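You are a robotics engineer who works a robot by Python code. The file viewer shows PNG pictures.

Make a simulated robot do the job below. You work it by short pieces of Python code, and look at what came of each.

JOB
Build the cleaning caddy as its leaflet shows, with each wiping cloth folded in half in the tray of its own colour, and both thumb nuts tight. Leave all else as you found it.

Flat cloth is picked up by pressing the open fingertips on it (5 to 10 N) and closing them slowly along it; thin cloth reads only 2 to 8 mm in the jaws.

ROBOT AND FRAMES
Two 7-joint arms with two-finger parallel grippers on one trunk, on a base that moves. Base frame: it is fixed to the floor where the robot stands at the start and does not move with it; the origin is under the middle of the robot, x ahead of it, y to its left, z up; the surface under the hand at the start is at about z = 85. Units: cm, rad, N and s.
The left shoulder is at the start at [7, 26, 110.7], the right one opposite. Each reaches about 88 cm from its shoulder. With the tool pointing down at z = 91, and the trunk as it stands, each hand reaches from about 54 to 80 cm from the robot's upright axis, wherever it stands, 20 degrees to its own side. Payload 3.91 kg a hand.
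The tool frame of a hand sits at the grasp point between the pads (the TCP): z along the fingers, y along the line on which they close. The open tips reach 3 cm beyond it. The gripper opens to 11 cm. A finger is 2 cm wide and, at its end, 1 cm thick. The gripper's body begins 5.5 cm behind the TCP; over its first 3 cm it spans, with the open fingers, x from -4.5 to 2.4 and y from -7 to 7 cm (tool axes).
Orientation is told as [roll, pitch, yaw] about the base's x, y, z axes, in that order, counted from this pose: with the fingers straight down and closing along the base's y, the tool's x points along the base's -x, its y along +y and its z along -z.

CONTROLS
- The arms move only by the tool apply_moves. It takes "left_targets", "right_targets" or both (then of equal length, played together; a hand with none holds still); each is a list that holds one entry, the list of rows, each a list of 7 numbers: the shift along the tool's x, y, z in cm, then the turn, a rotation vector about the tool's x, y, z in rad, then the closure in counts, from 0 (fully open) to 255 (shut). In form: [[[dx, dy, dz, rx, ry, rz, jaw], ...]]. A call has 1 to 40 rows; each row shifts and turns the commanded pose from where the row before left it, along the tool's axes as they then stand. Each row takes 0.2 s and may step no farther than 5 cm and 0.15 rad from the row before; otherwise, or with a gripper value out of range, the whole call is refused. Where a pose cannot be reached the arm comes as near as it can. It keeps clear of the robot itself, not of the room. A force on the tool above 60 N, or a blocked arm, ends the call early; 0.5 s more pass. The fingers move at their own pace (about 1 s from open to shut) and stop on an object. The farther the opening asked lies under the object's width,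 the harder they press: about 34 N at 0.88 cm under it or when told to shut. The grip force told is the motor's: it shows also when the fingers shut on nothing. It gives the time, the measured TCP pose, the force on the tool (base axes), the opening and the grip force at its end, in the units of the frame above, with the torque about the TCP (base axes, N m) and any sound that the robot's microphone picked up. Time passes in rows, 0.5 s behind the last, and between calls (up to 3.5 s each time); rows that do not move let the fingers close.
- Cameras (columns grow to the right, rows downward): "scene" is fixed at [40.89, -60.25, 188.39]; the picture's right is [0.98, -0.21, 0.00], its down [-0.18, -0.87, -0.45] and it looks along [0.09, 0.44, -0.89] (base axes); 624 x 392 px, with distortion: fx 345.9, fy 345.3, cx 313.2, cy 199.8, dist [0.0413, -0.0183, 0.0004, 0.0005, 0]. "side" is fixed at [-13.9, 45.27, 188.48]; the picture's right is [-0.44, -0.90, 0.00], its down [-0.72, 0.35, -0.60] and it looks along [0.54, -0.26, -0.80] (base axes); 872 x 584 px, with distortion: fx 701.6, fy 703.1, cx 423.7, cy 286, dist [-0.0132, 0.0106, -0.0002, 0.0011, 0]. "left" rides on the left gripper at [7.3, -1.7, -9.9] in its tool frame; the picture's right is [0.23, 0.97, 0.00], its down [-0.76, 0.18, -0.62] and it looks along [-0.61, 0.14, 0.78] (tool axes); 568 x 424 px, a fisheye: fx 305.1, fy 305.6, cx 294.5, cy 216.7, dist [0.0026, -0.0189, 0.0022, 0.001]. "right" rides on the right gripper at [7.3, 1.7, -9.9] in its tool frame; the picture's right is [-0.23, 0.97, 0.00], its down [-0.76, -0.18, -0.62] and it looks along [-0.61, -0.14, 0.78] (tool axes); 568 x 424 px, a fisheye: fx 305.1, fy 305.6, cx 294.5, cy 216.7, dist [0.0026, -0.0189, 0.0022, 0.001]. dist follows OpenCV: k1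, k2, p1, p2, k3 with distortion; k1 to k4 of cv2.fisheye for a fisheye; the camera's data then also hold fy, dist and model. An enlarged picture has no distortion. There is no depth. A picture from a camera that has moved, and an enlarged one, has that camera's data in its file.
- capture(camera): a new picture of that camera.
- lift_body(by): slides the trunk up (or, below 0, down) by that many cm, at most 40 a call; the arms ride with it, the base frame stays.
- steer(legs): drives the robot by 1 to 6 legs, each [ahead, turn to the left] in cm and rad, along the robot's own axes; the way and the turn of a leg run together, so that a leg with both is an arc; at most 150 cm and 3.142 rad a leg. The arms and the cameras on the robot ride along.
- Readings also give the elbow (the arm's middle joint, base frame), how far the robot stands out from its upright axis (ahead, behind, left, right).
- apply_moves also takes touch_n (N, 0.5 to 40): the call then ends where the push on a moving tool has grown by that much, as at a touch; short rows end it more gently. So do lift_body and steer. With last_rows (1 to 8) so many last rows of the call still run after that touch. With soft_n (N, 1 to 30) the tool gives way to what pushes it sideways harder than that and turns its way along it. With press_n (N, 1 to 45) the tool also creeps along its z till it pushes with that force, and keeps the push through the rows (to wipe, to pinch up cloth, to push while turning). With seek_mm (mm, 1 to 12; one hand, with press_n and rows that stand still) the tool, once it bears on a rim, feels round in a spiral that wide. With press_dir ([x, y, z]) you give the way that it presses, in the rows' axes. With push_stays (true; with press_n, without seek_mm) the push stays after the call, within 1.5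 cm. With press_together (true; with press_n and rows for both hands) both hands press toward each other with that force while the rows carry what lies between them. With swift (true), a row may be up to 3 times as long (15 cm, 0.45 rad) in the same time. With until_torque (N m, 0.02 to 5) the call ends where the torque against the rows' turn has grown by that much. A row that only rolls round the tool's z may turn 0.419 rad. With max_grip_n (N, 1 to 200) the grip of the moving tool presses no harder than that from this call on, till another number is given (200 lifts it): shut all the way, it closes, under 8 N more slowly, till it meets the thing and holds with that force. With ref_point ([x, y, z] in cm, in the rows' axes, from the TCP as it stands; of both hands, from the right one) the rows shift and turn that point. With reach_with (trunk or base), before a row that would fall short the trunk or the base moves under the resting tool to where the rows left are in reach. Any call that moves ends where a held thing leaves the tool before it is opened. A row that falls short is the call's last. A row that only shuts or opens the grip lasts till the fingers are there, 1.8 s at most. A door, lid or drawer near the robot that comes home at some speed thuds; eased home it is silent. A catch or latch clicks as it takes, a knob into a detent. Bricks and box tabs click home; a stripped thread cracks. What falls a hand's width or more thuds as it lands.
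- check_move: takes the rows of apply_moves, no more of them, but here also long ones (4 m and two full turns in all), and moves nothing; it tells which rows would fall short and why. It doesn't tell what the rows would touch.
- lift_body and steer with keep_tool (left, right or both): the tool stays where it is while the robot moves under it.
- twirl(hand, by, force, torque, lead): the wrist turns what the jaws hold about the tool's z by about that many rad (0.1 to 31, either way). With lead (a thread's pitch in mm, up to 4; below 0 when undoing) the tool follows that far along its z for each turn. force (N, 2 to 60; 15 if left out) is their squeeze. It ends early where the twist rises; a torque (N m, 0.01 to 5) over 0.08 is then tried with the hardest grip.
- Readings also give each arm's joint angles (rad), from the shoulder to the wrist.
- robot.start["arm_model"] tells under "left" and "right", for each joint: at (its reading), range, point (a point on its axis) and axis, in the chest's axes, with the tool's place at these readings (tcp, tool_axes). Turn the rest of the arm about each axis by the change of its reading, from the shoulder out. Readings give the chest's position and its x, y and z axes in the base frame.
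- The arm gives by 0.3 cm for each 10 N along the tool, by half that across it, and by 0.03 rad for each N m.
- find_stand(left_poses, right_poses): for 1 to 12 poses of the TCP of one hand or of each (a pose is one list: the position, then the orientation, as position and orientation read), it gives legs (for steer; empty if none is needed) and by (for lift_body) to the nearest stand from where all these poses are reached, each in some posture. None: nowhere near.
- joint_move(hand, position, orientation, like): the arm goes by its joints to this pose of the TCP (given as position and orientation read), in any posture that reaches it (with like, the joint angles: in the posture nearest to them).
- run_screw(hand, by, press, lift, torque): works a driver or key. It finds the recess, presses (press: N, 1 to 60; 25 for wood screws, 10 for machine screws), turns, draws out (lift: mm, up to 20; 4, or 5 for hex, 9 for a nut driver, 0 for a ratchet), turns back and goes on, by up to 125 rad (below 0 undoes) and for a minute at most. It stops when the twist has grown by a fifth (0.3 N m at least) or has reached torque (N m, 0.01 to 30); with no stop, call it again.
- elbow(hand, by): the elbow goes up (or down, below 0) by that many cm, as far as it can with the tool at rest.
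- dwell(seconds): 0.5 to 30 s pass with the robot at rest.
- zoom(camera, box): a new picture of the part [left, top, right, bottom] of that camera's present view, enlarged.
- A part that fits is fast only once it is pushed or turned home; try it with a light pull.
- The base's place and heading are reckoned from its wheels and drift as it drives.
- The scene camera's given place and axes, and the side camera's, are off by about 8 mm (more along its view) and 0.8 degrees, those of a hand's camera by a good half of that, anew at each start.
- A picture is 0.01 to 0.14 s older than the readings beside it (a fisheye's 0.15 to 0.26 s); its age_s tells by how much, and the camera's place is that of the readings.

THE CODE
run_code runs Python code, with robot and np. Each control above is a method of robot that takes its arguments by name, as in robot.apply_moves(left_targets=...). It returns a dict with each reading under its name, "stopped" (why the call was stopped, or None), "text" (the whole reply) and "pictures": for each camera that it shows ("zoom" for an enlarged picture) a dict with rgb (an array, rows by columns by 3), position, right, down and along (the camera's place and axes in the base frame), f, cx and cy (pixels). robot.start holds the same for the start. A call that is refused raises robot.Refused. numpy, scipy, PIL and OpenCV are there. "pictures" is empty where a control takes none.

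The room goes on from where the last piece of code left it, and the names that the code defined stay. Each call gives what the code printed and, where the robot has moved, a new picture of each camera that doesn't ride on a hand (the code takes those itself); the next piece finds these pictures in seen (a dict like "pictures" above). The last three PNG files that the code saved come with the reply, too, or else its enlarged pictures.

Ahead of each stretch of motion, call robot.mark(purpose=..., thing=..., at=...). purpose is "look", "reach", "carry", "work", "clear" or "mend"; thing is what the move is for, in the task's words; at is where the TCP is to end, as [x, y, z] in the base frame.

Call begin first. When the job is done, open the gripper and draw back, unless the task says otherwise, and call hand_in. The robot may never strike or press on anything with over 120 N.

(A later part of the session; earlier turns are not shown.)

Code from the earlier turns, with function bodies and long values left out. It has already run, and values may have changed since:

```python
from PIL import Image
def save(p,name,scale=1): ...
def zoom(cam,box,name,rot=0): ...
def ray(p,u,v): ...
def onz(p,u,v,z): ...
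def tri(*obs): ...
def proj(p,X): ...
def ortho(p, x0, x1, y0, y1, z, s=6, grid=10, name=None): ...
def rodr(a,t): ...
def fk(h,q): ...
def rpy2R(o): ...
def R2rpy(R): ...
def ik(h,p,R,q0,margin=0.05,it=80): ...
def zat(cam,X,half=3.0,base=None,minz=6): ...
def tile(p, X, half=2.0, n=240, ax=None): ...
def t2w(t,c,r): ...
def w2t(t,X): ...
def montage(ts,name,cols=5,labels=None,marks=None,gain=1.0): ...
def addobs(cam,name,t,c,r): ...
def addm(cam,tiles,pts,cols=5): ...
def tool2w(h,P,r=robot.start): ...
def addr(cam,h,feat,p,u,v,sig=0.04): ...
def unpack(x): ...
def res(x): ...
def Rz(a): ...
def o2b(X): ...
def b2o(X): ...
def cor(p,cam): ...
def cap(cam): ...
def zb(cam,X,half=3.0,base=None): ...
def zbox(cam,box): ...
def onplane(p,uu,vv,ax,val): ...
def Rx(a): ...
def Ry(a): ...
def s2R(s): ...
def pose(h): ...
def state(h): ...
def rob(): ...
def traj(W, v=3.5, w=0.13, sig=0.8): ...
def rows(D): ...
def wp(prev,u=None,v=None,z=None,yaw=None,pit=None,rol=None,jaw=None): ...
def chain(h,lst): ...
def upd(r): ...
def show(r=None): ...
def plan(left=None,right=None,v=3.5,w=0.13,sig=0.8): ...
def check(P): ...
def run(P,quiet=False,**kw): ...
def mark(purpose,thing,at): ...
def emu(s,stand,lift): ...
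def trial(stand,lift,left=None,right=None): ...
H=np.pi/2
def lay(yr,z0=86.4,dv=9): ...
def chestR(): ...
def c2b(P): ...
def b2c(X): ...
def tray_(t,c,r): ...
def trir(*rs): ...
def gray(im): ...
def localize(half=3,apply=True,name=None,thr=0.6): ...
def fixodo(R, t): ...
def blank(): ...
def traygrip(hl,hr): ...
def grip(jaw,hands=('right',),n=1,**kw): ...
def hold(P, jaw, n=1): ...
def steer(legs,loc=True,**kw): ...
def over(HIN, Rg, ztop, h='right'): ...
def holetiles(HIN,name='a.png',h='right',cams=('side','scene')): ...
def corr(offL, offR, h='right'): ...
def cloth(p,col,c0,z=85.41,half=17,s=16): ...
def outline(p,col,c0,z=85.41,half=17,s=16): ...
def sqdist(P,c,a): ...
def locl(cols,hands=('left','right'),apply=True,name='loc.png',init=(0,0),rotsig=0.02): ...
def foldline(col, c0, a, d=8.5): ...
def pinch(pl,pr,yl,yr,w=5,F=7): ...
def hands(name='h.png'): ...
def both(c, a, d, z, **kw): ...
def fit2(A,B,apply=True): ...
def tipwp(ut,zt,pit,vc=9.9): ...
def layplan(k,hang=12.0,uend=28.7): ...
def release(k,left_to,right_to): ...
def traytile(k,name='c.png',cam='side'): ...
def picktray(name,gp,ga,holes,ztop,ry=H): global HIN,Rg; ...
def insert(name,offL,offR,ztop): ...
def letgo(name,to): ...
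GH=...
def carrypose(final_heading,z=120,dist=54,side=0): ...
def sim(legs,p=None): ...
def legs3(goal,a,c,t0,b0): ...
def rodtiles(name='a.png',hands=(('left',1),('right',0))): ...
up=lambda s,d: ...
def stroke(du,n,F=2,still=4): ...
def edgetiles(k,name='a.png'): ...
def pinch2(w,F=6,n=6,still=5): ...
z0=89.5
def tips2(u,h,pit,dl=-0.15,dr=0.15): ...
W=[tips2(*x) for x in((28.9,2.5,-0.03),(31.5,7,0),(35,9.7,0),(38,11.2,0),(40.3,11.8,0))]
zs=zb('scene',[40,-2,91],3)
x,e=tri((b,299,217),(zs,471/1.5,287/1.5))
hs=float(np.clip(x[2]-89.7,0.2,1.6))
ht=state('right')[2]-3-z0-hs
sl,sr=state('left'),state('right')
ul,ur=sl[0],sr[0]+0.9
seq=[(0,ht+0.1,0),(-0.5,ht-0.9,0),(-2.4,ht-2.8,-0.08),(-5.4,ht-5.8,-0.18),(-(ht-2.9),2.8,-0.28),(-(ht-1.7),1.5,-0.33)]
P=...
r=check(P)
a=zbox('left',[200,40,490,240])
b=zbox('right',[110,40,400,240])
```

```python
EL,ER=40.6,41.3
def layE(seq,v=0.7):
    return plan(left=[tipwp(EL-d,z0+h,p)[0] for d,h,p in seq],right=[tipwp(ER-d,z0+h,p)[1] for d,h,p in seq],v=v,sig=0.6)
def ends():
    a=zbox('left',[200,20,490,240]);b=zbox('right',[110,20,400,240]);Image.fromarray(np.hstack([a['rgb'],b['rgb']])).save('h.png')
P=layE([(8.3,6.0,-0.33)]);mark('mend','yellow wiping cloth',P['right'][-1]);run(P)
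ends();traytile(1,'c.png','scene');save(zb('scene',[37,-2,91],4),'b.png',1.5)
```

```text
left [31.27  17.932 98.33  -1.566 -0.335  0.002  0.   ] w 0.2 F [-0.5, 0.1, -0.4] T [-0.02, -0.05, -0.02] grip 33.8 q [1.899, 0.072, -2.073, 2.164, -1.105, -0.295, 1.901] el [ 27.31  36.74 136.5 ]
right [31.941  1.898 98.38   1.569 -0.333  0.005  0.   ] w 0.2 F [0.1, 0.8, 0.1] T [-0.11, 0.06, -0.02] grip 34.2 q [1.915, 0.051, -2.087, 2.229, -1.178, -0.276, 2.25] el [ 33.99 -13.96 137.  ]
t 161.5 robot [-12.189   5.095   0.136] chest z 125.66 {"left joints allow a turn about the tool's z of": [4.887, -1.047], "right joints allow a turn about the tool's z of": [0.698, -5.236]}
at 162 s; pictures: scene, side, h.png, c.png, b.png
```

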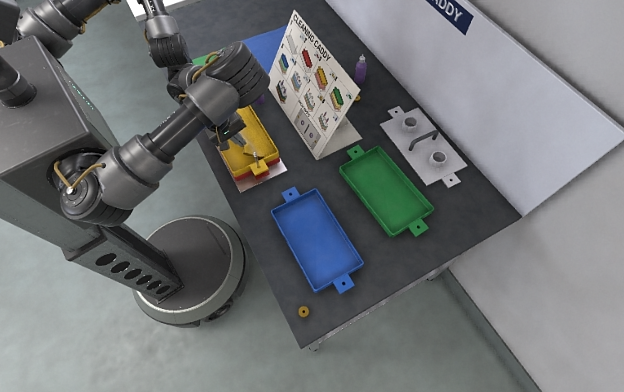

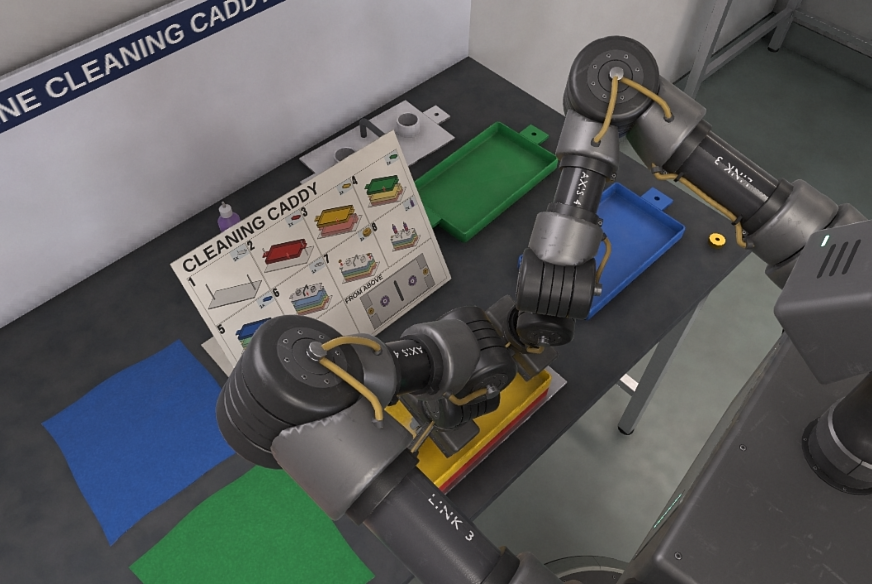

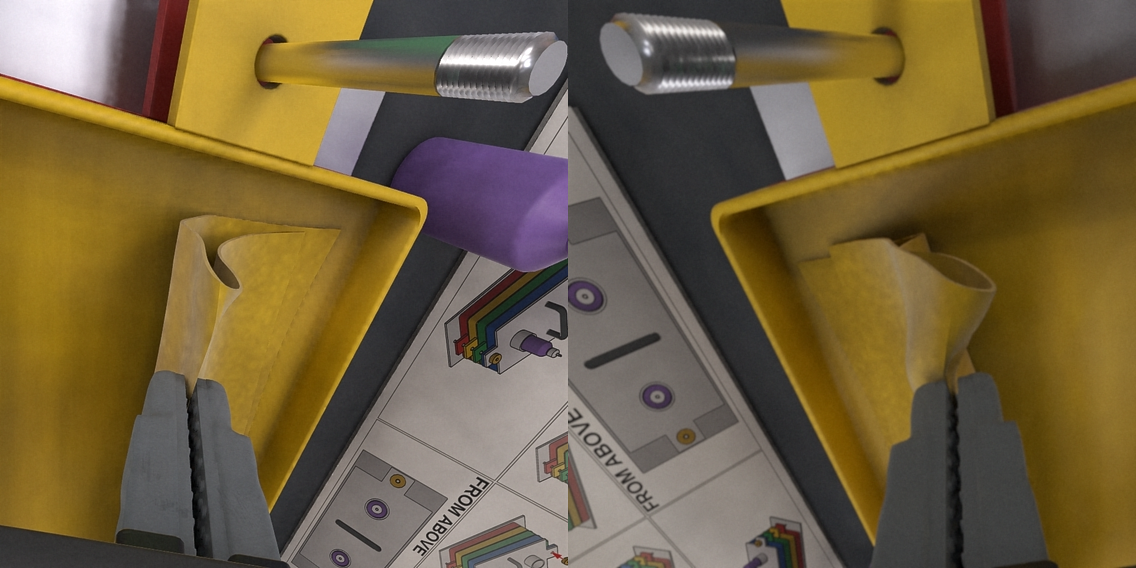

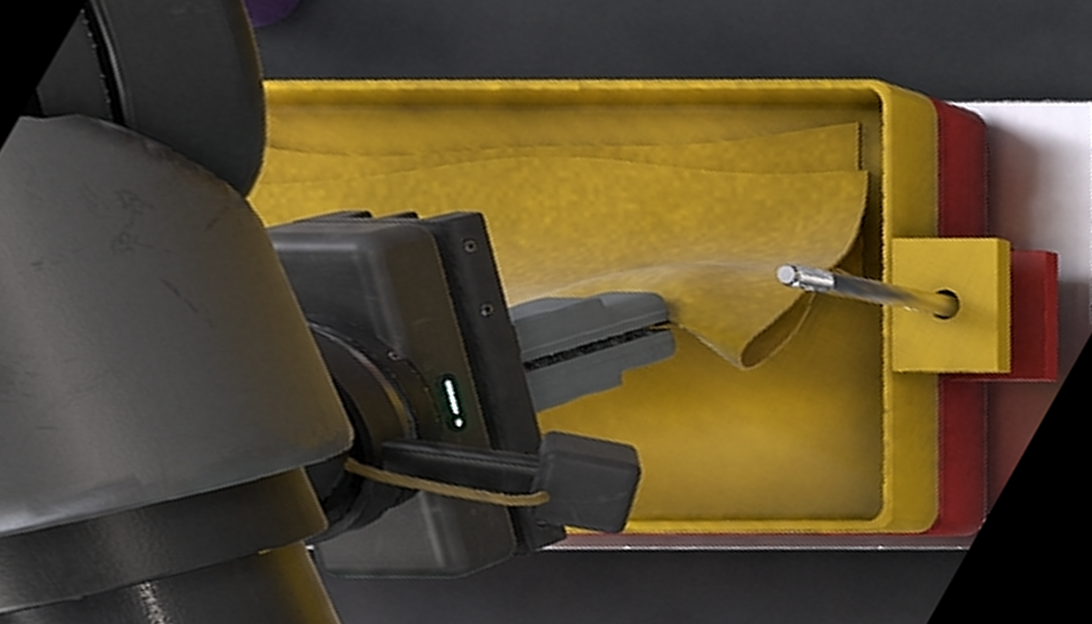

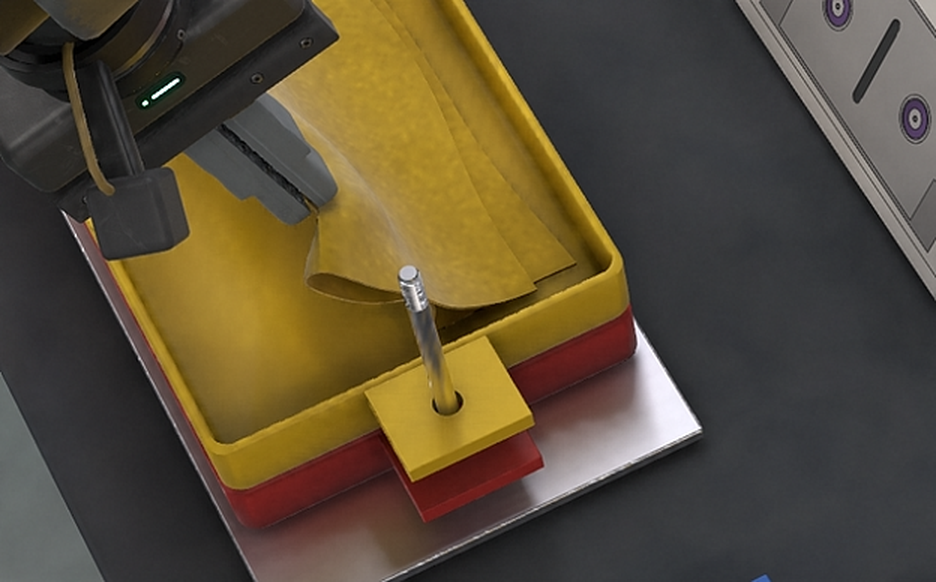

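```python
seq=[(32.2,32.8,4.9),(30.8,31.2,3.4),(29.2,29.6,1.5)]
P=plan(left=[tipwp(l,z0+h,-0.35)[0] for l,r_,h in seq],right=[tipwp(r_,z0+h,-0.35)[1] for l,r_,h in seq],v=0.6,sig=0.6)
mark('mend','yellow wiping cloth',P['right'][-1]);run(P)
ends();traytile(1,'c.png','scene');edgetiles(1)
```

```text
left [28.126 17.943 93.82  -1.571 -0.353 -0.002  0.   ] w 0.2 F [0.4, -0.6, -0.1] T [0.02, 0.03, 0.0] grip 33.9 q [1.799, 0.005, -2.154, 2.224, -1.115, -0.468, 2.012] el [ 28.51  34.57 132.8 ]
right [28.584  1.83  93.76   1.572 -0.347 -0.004  0.   ] w 0.2 F [0.1, 1.3, 0.1] T [-0.11, 0.08, -0.02] grip 33.7 q [1.801, -0.058, -2.155, 2.265, -1.22, -0.419, 2.41] el [ 34.31  -9.97 132.7 ]
t 164.4 robot [-12.189   5.095   0.136] chest z 125.81 {"left joints allow a turn about the tool's z of": [4.887, -0.873], "right joints allow a turn about the tool's z of": [0.524, -5.411]}
at 164 s; pictures: scene, side, h.png, c.png, a.png
```

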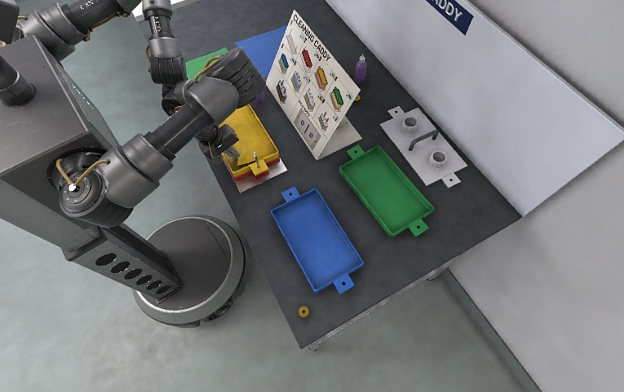

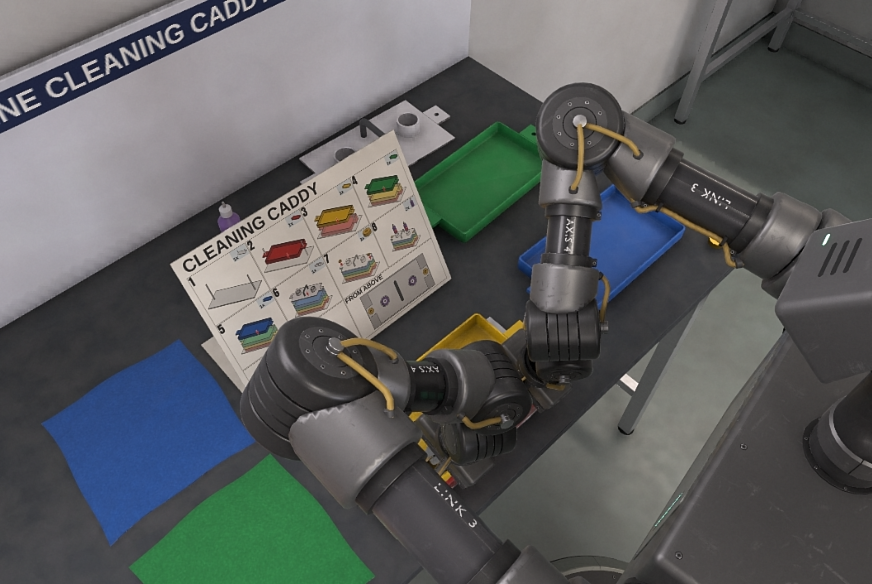

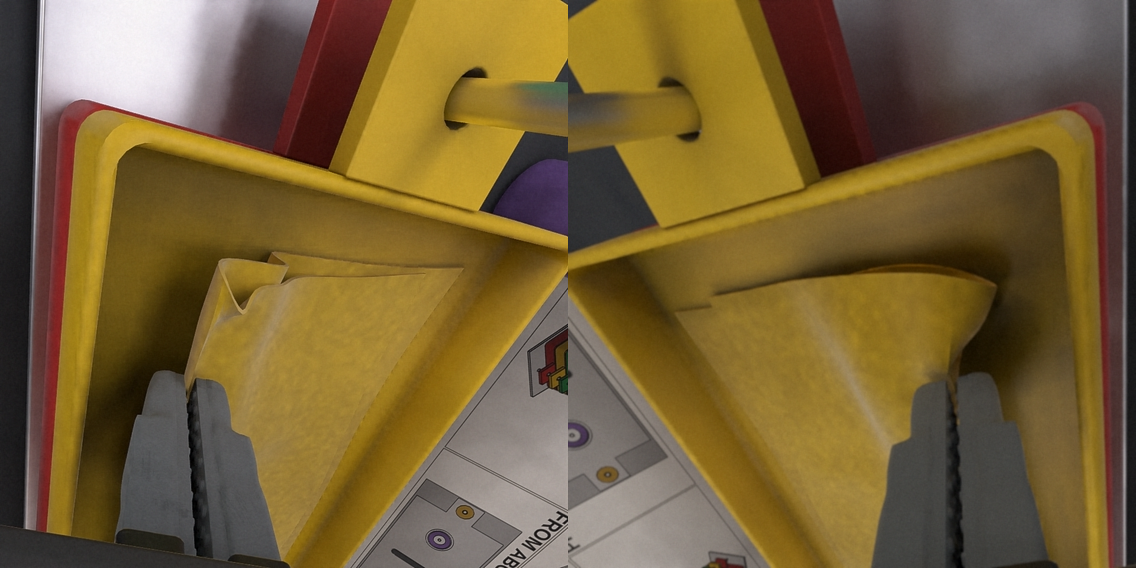

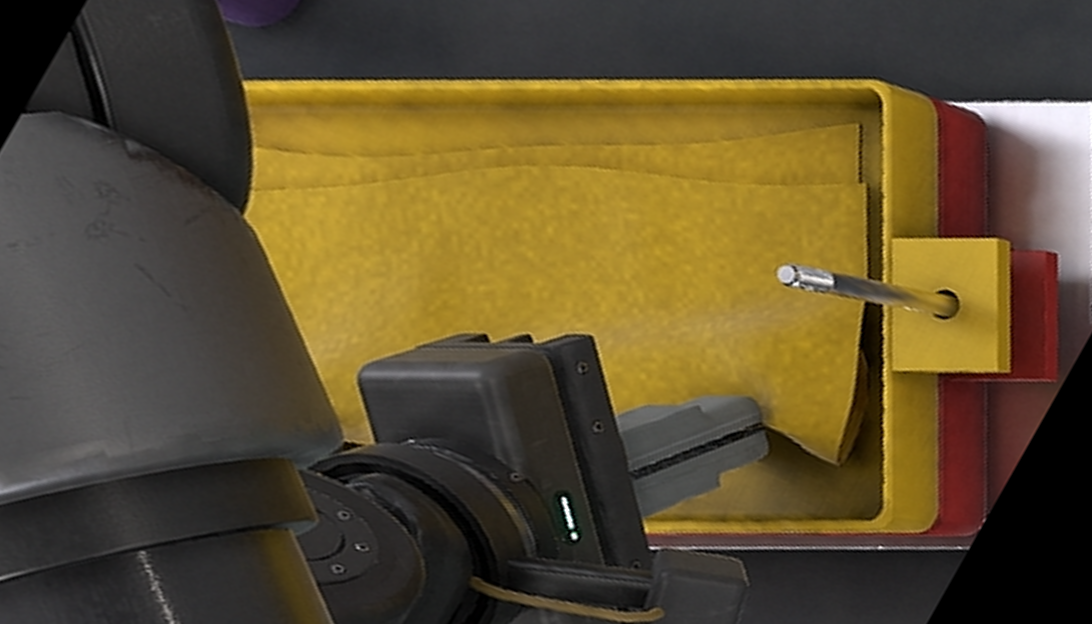

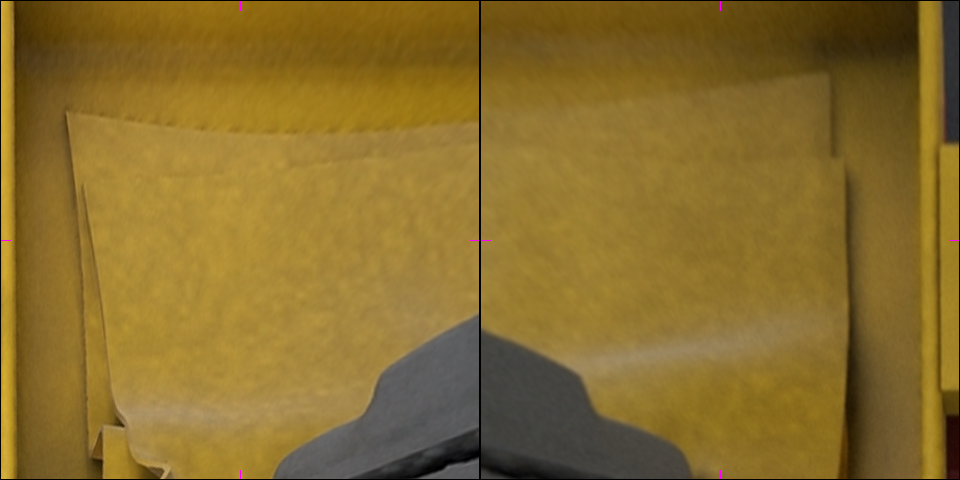

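```python
EL,ER=40.3,41.15
up_=[(9.0,5.0,-0.25),(6.0,9.0,-0.12),(2.8,10.8,0),(0.1,11.4,0)]
P1=layE(up_,v=1.1)
dn=[(0.1,11.4,0),(0.1,10.6,0),(1.0,9.7,-0.02),(3.2,7.8,-0.1),(5.5,5.7,-0.2),(7.4,3.6,-0.28),(8.9,1.5,-0.33)]
W=np.array([np.r_[[wp(state(h),**tipwp(E-d,z0+hh,p)[i]) for i,(h,E) in enumerate((('left',EL),('right',ER)))]].ravel() for d,hh,p in dn])
D2=traj(W,v=[0.5,0.6,0.9,0.9,0.9,0.8],sig=0.6)
P={'left':np.vstack([P1['left'],P1['left'][-1:],D2[:,:7]]),'right':np.vstack([P1['right'],P1['right'][-1:],D2[:,7:]])}
r=check(P)
if 'every row' in r['text']:
    mark('mend','yellow wiping cloth',P['right'][-1]);run(P)
ends();traytile(1,'c.png','scene');edgetiles(1)
```

```text
39 rows: every row is in reach
left [30.438 17.923 93.85  -1.573 -0.323 -0.005  0.   ] w 0.2 F [-0.1, 0.1, -0.2] T [-0.02, -0.02, -0.01] grip 34.1 q [1.798, 0.051, -2.133, 2.133, -1.079, -0.391, 1.878] el [ 28.3   36.22 132.6 ]
right [31.277  1.92  93.83   1.572 -0.335  0.003  0.   ] w 0.2 F [0.3, 0.9, -0.1] T [-0.13, 0.08, -0.03] grip 34.0 q [1.812, 0.009, -2.159, 2.19, -1.162, -0.386, 2.257] el [ 34.79 -12.43 133.  ]
t 172.5 robot [-12.189   5.095   0.136] chest z 125.68 {"left joints allow a turn about the tool's z of": [4.887, -1.047], "right joints allow a turn about the tool's z of": [0.698, -5.236]}
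at 173 s; pictures: scene, side, h.png, c.png, a.png
```

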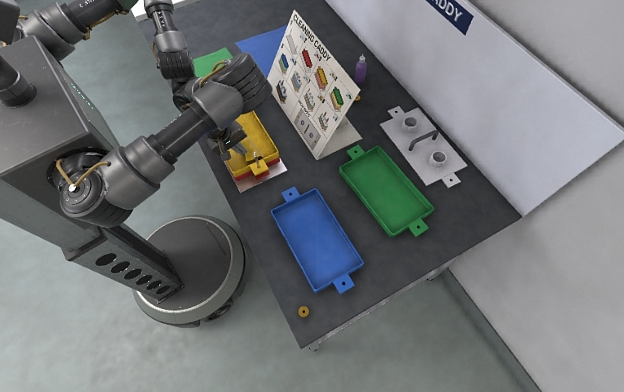

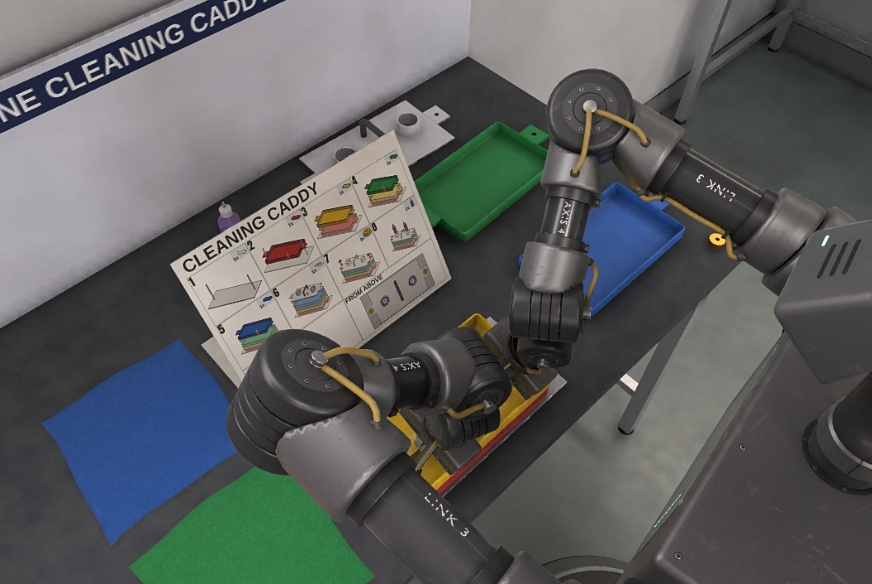

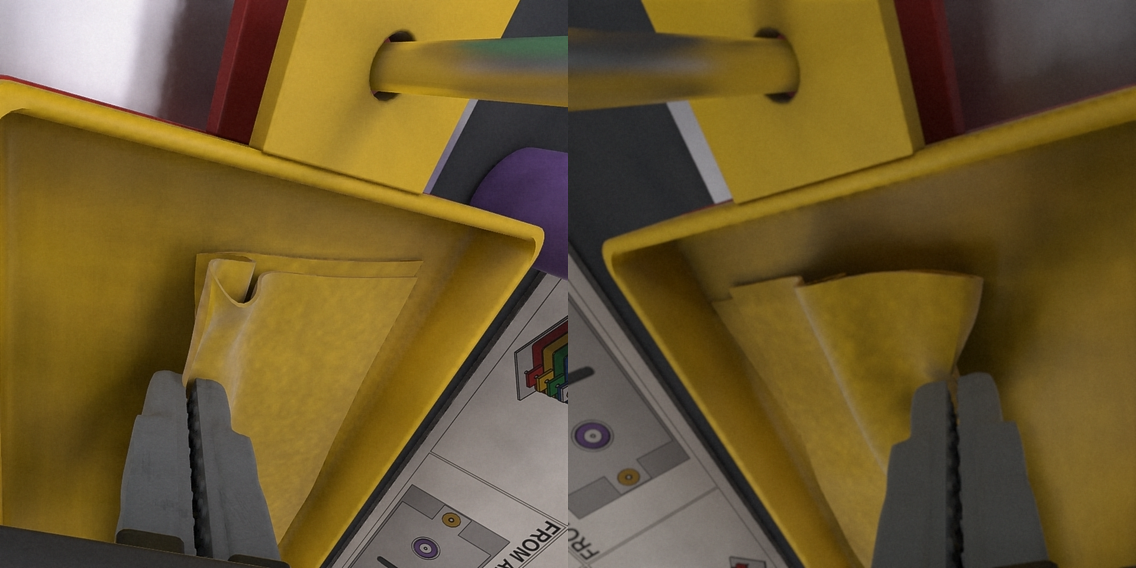

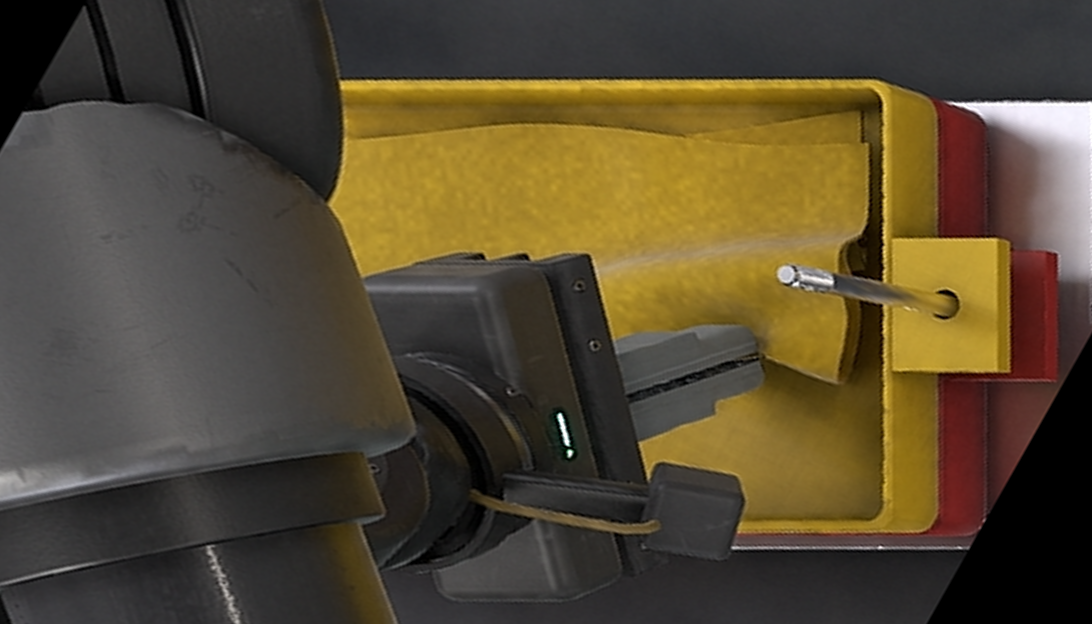

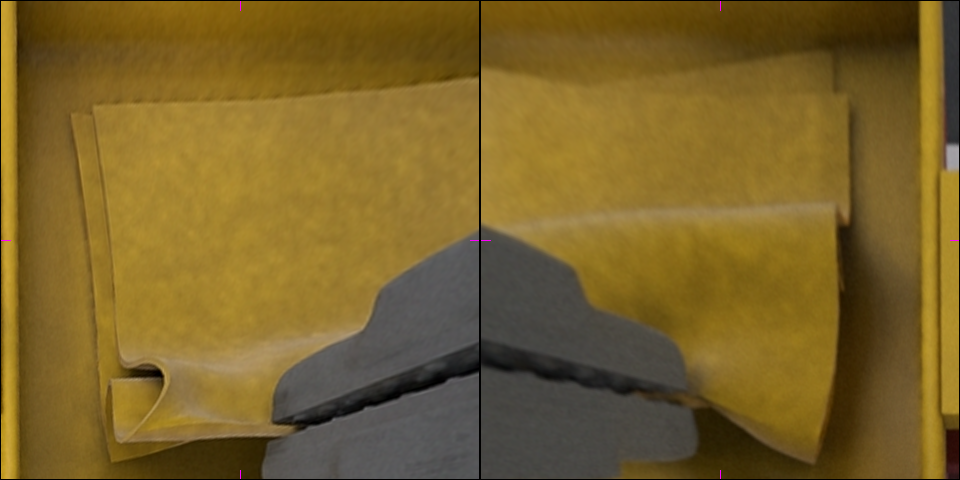

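```python
P=layE([(9.9,1.3,-0.4)],v=0.4);mark('mend','yellow wiping cloth',P['right'][-1]);run(P)
ends();traytile(1,'c.png','scene');save(zb('scene',[35,-2,90],4),'b.png',1.5)
```

```text
left [29.249 17.912 93.54  -1.575 -0.403  0.006  0.   ] w 0.2 F [-0.2, -0.3, 0.0] T [0.02, -0.02, 0.0] grip 34.8 q [1.798, -0.016, -2.178, 2.204, -1.121, -0.515, 2.023] el [ 28.56  33.72 132.6 ]
right [30.066  1.905 93.62   1.574 -0.4   -0.002  0.   ] w 0.2 F [0.4, 0.9, 0.2] T [-0.12, 0.11, -0.03] grip 34.1 q [1.805, -0.072, -2.187, 2.243, -1.222, -0.461, 2.407] el [ 34.15  -9.49 132.8 ]
t 174.1 robot [-12.189   5.095   0.136] chest z 125.79 {"left joints allow a turn about the tool's z of": [5.061, -0.873], "right joints allow a turn about the tool's z of": [0.524, -5.411]}
at 174 s; pictures: scene, side, h.png, c.png, b.png
```

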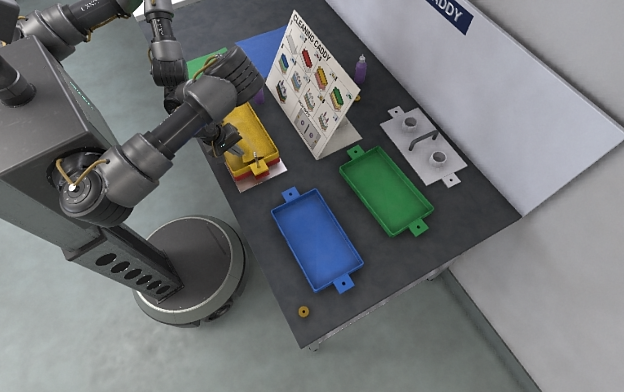

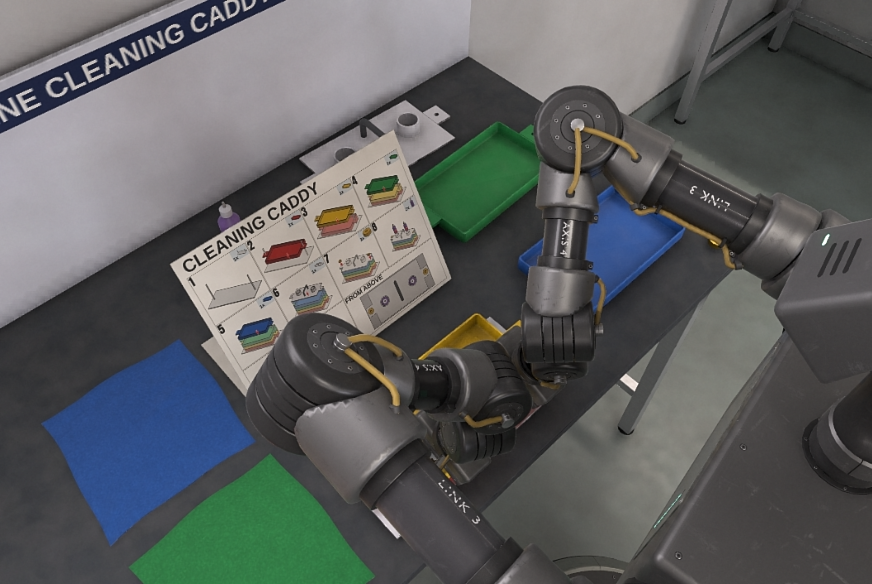

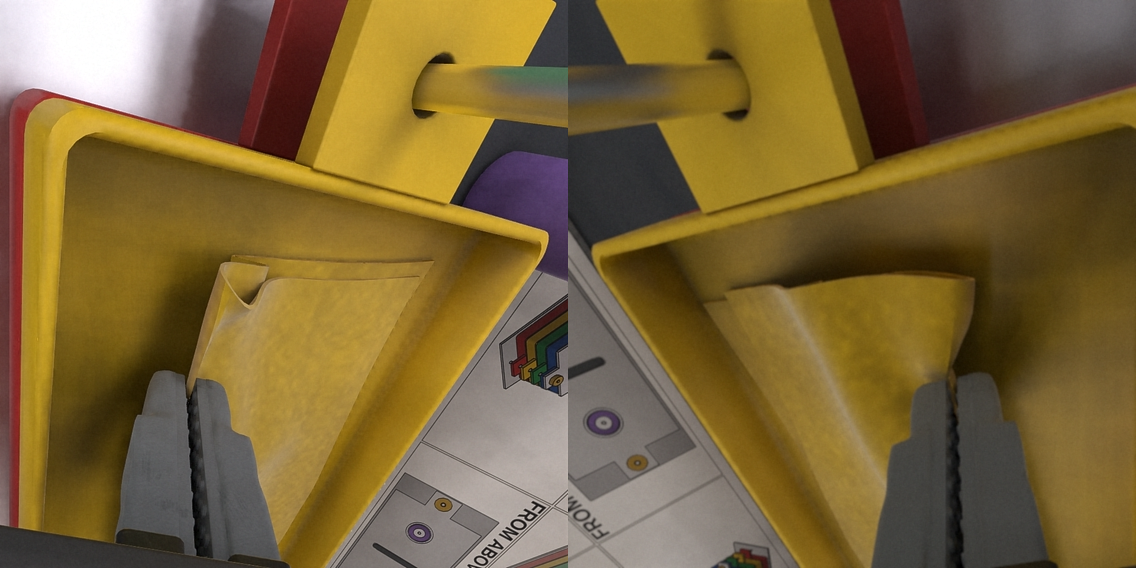

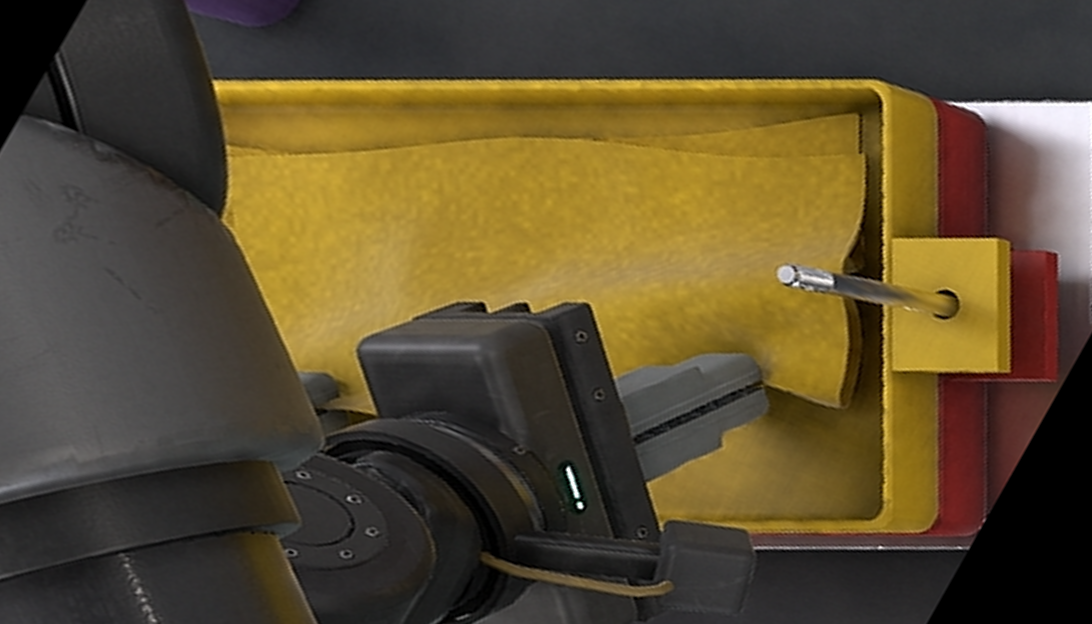

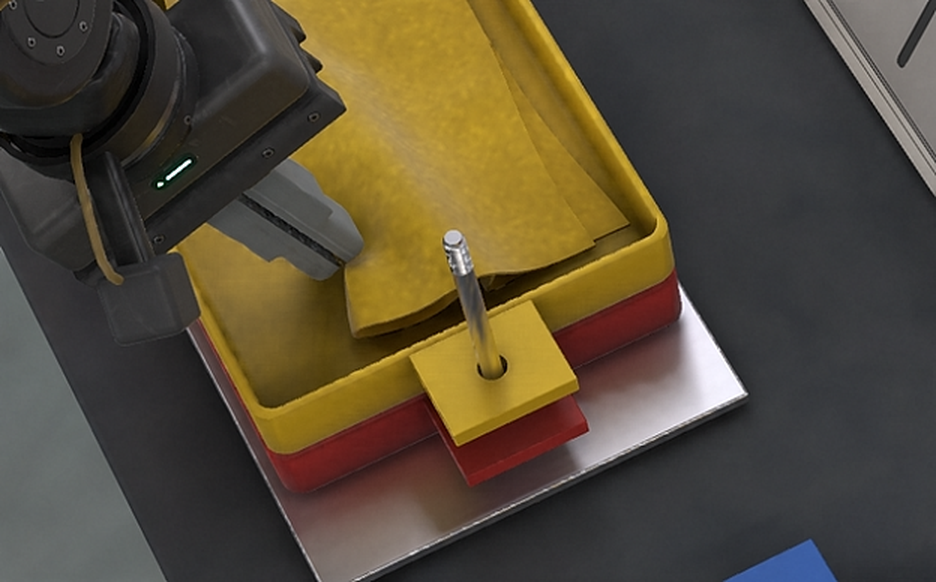

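```python
def unclamp():
    sl,sr=state('left'),state('right');return sl,sr
def releaseplan(Lw,Rw,v):
    sl,sr=state('left'),state('right');up=lambda s,d: dict(u=s[0]+d*np.sin(s[4]),z=s[2]+d*np.cos(s[4]),jaw=1.6)
    P=plan(left=[up(sl,4),dict(u=sl[0]-2.5,z=108,pit=-0.15,jaw=3)]+Lw,right=[up(sr,4),dict(u=sr[0]-2.5,z=108,pit=-0.15,jaw=3)]+Rw,v=[1.5,3.5]+v);out={}
    for h,D in P.items():
        D[:,6]=np.maximum(D[:,6],1.6);s=D[0].copy();out[h]=np.vstack([wp(s,jaw=0),s,D[1:]])
    return out
gp,ga=traygrip(GH['greenL'],GH['greenR']);print(gp,ga)
P=releaseplan([dict(u=24,v=36,z=113,pit=0,jaw=5),dict(u=21,v=52,z=114,yaw=-H,rol=0)],[dict(u=33,v=-8,z=109,yaw=2.1,pit=0,rol=0),dict(u=42,v=-20,z=107,yaw=2.9)],[4,4])
r=check(P)
if 'every row' in r['text']:
    mark('clear','yellow wiping cloth',P['right'][-1]);run(P)
traytile(1,'c.png','side');traytile(1,'b.png','scene');
```

```text
[ 59.21 -32.51] 0.05414098980054971
21 rows: every row is in reach
left [ 20.903  51.951 113.96   -1.571  -0.002   0.002   5.   ] w 4.79 F [0.0, 0.1, 0.2] T [-0.01, 0.0, 0.0] grip 0.1 q [2.531, 1.047, -2.3, 2.206, -1.431, 0.426, 0.887] el [  0.53  65.07 141.7 ]
right [ 42.011 -20.13  106.91    2.894   0.006   0.004   3.   ] w 3.08 F [0.0, 0.2, 0.1] T [-0.03, 0.0, 0.0] grip 0.0 q [2.147, 0.691, -2.234, 1.902, -1.173, 0.33, -0.058] el [ 27.8  -38.11 140.8 ]
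t 179.0 robot [-12.189   5.095   0.136] chest z 125.69 {"left joints allow a turn about the tool's z of": [3.84, -2.094], "right joints allow a turn about the tool's z of": [2.967, -2.967]}
at 179 s; pictures: scene, side, c.png, b.png
```

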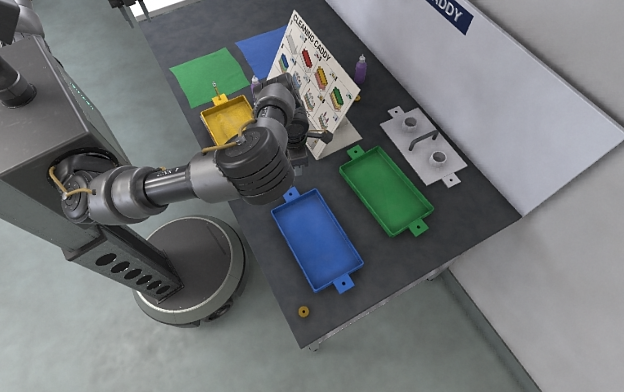

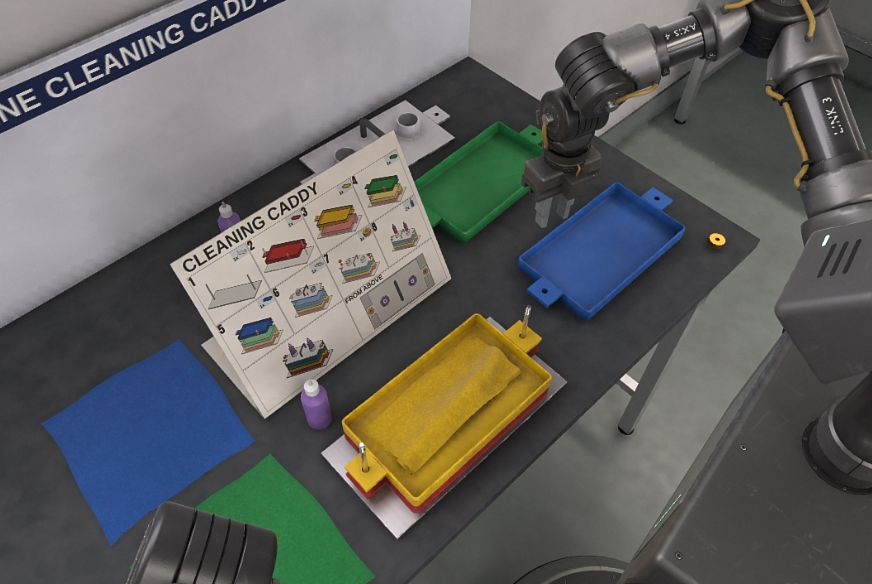

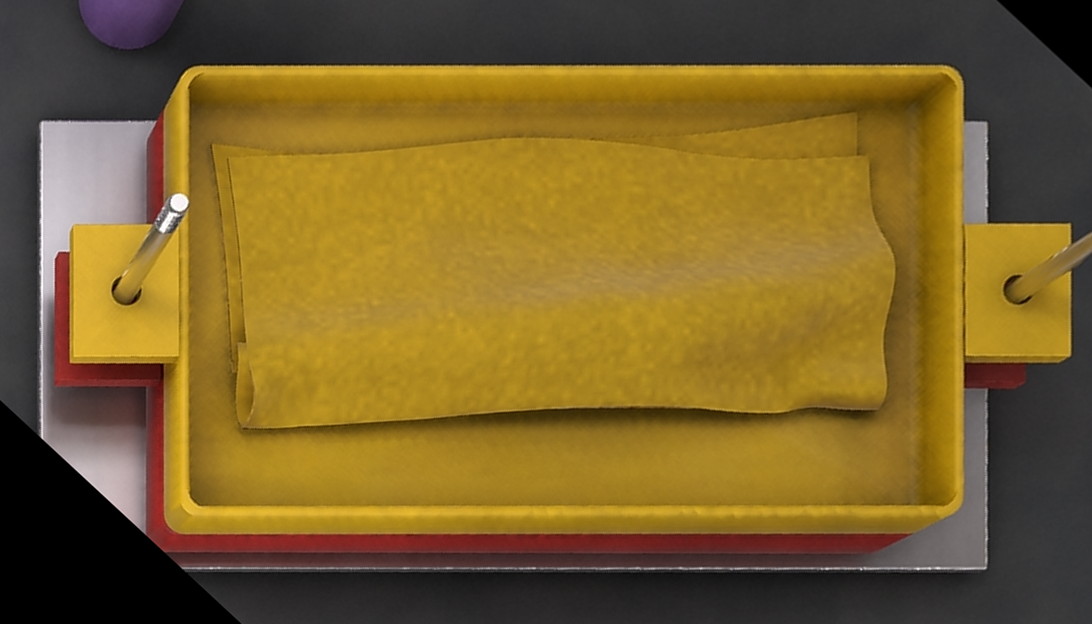

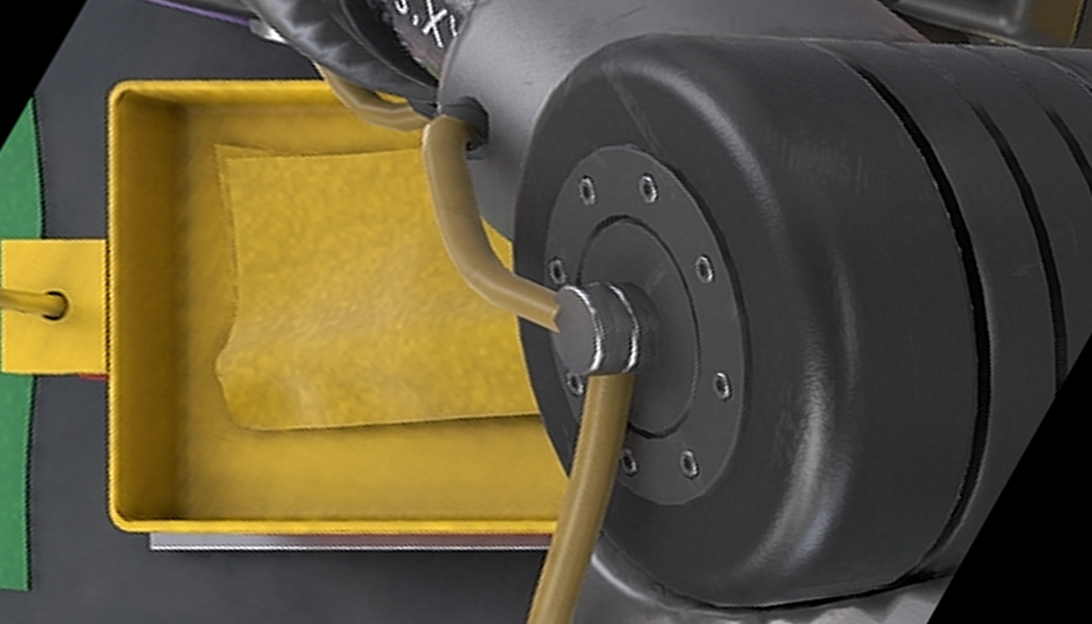

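```python
RY=2*np.pi;DH=7.5
a0,b0=tipwp(36,104,0);a,b=tipwp(38.2,93.0,0)
P=plan(left=[dict(u=30,v=30,z=110,jaw=2.4),a0,a],right=[dict(u=38,v=-8,z=108,yaw=4.1,jaw=2.4),b0,b],v=[4,3.5,2.2]);r=check(P)
if 'every row' in r['text']:
    mark('mend','yellow wiping cloth',P['right'][-1]);run(P)
z=89.75;tl=[tile(zb(h,[37.5,v,z],7),[37.5,v,z],half=6,n=480) for h,v in(('left',18),('right',3))];montage(tl,'a.png',cols=2);hands()
```

```text
22 rows: every row is in reach
left [38.358 17.392 96.06  -1.567  0.003 -0.002  2.4  ] w 2.49 F [-0.1, 0.7, 0.3] T [-0.08, -0.01, 0.0] grip 0.0 q [1.836, 0.038, -2.145, 1.62, -0.995, 0.244, 1.442] el [ 28.05  35.77 134.1 ]
right [38.186  2.434 95.9    4.712 -0.003 -0.     2.4  ] w 2.49 F [0.2, 0.1, 0.0] T [-0.01, 0.02, 0.0] grip 0.1 q [1.894, 0.122, -2.225, 1.798, -0.911, 0.182, -1.377] el [ 34.73 -16.92 136.  ]
t 183.7 robot [-12.189   5.095   0.136] chest z 125.77 {"left joints allow a turn about the tool's z of": [4.538, -1.571], "right joints allow a turn about the tool's z of": [4.538, -1.745]}
at 184 s; pictures: scene, side, a.png, h.png
```

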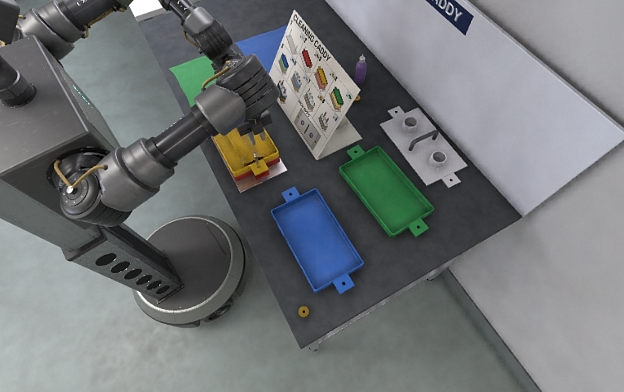

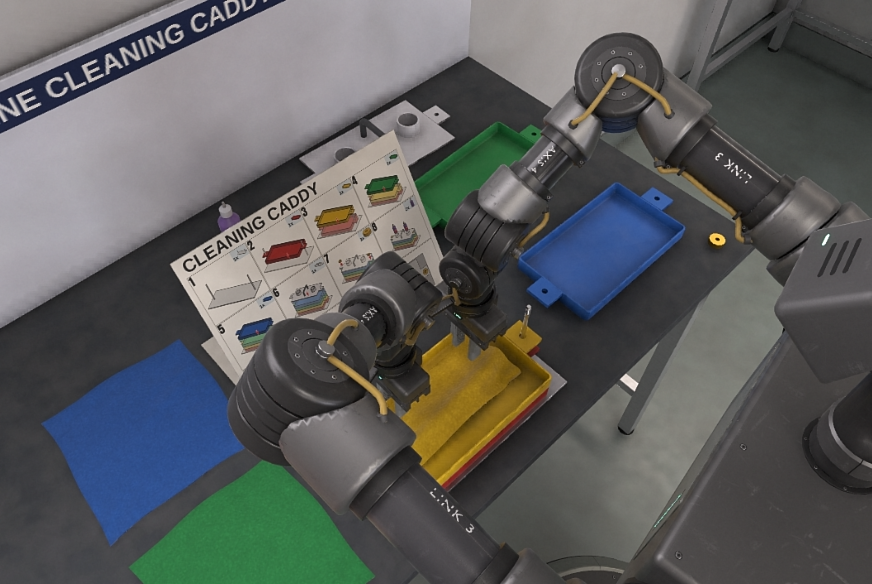

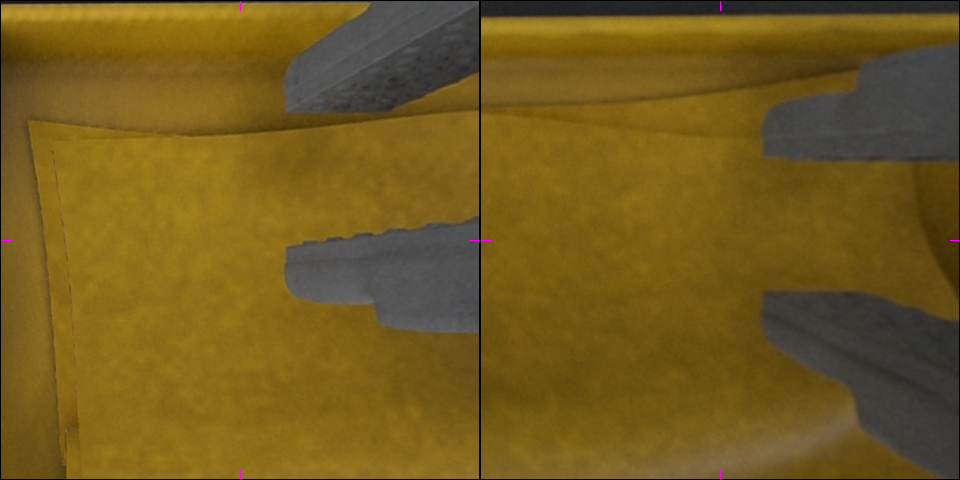

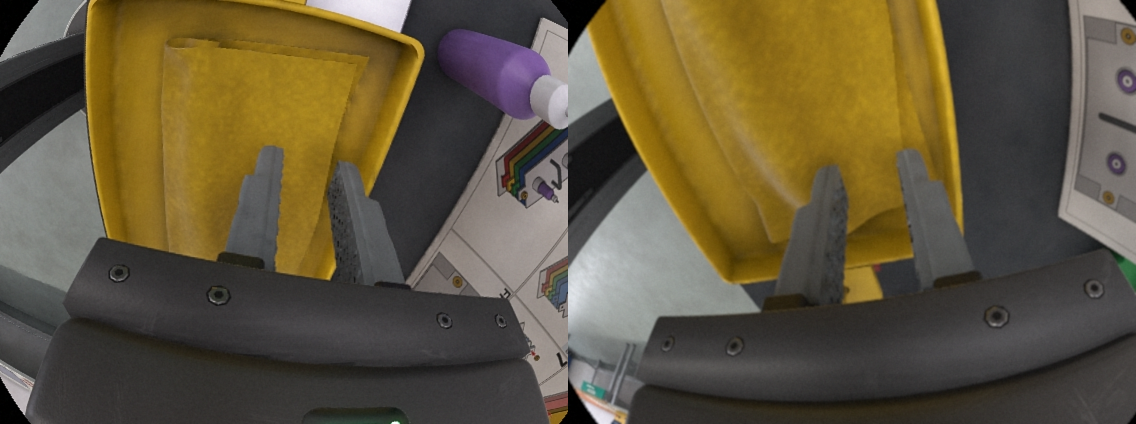

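```python
a,b=tipwp(38.0,90.1,0)
mark('mend','yellow wiping cloth',[38,2.4,92.5])
r=run(plan(left=[a],right=[b],v=0.5,sig=0.4),touch_n=3)
if not r['stopped']: r=pinch2(2.4,F=7)
ends();traytile(1,'c.png','scene');
```

```text
left [37.997 17.444 93.11  -1.567  0.003 -0.002  2.4  ] w 2.49 F [-0.3, 0.0, 0.0] T [0.02, -0.04, 0.0] grip 0.1 q [1.787, 0.026, -2.182, 1.607, -0.956, 0.201, 1.443] el [ 28.47  35.43 132.2 ]
right [37.952  2.424 93.16   4.712 -0.003 -0.     2.4  ] w 2.49 F [0.0, 0.0, 0.3] T [0.01, 0.0, 0.0] grip 0.1 q [1.836, 0.112, -2.244, 1.777, -0.894, 0.134, -1.386] el [ 35.2  -16.44 133.8 ]
t 185.8 robot [-12.189   5.095   0.136] chest z 125.79 {"left joints allow a turn about the tool's z of": [4.538, -1.745], "right joints allow a turn about the tool's z of": [4.538, -1.745]}
left [37.995 17.34  92.57  -1.574 -0.005  0.003  0.   ] w 0.0 F [0.5, 0.9, 6.9] T [-0.01, 0.02, 0.0] grip 26.6 q [1.775, 0.019, -2.183, 1.599, -0.96, 0.182, 1.436] el [ 28.6   35.18 131.7 ]
right [37.959  2.412 92.59   4.712 -0.007 -0.002  0.   ] w 0.0 F [0.6, -0.3, 7.1] T [-0.04, -0.04, -0.01] grip 26.3 q [1.82, 0.108, -2.248, 1.766, -0.895, 0.124, -1.393] el [ 35.32 -16.37 133.29]
t 195.0 robot [-12.189   5.095   0.136] chest z 125.79 {'left_mean force': [0.45, 0.58, 6.45], 'right_mean force': [0.46, -0.2, 6.59], "left joints allow a turn about the tool's z of": [4.538, -1.745], "right joints allow a turn about the tool's z of": [4.538, -1.745]}
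at 195 s; pictures: scene, side, h.png, c.png
```

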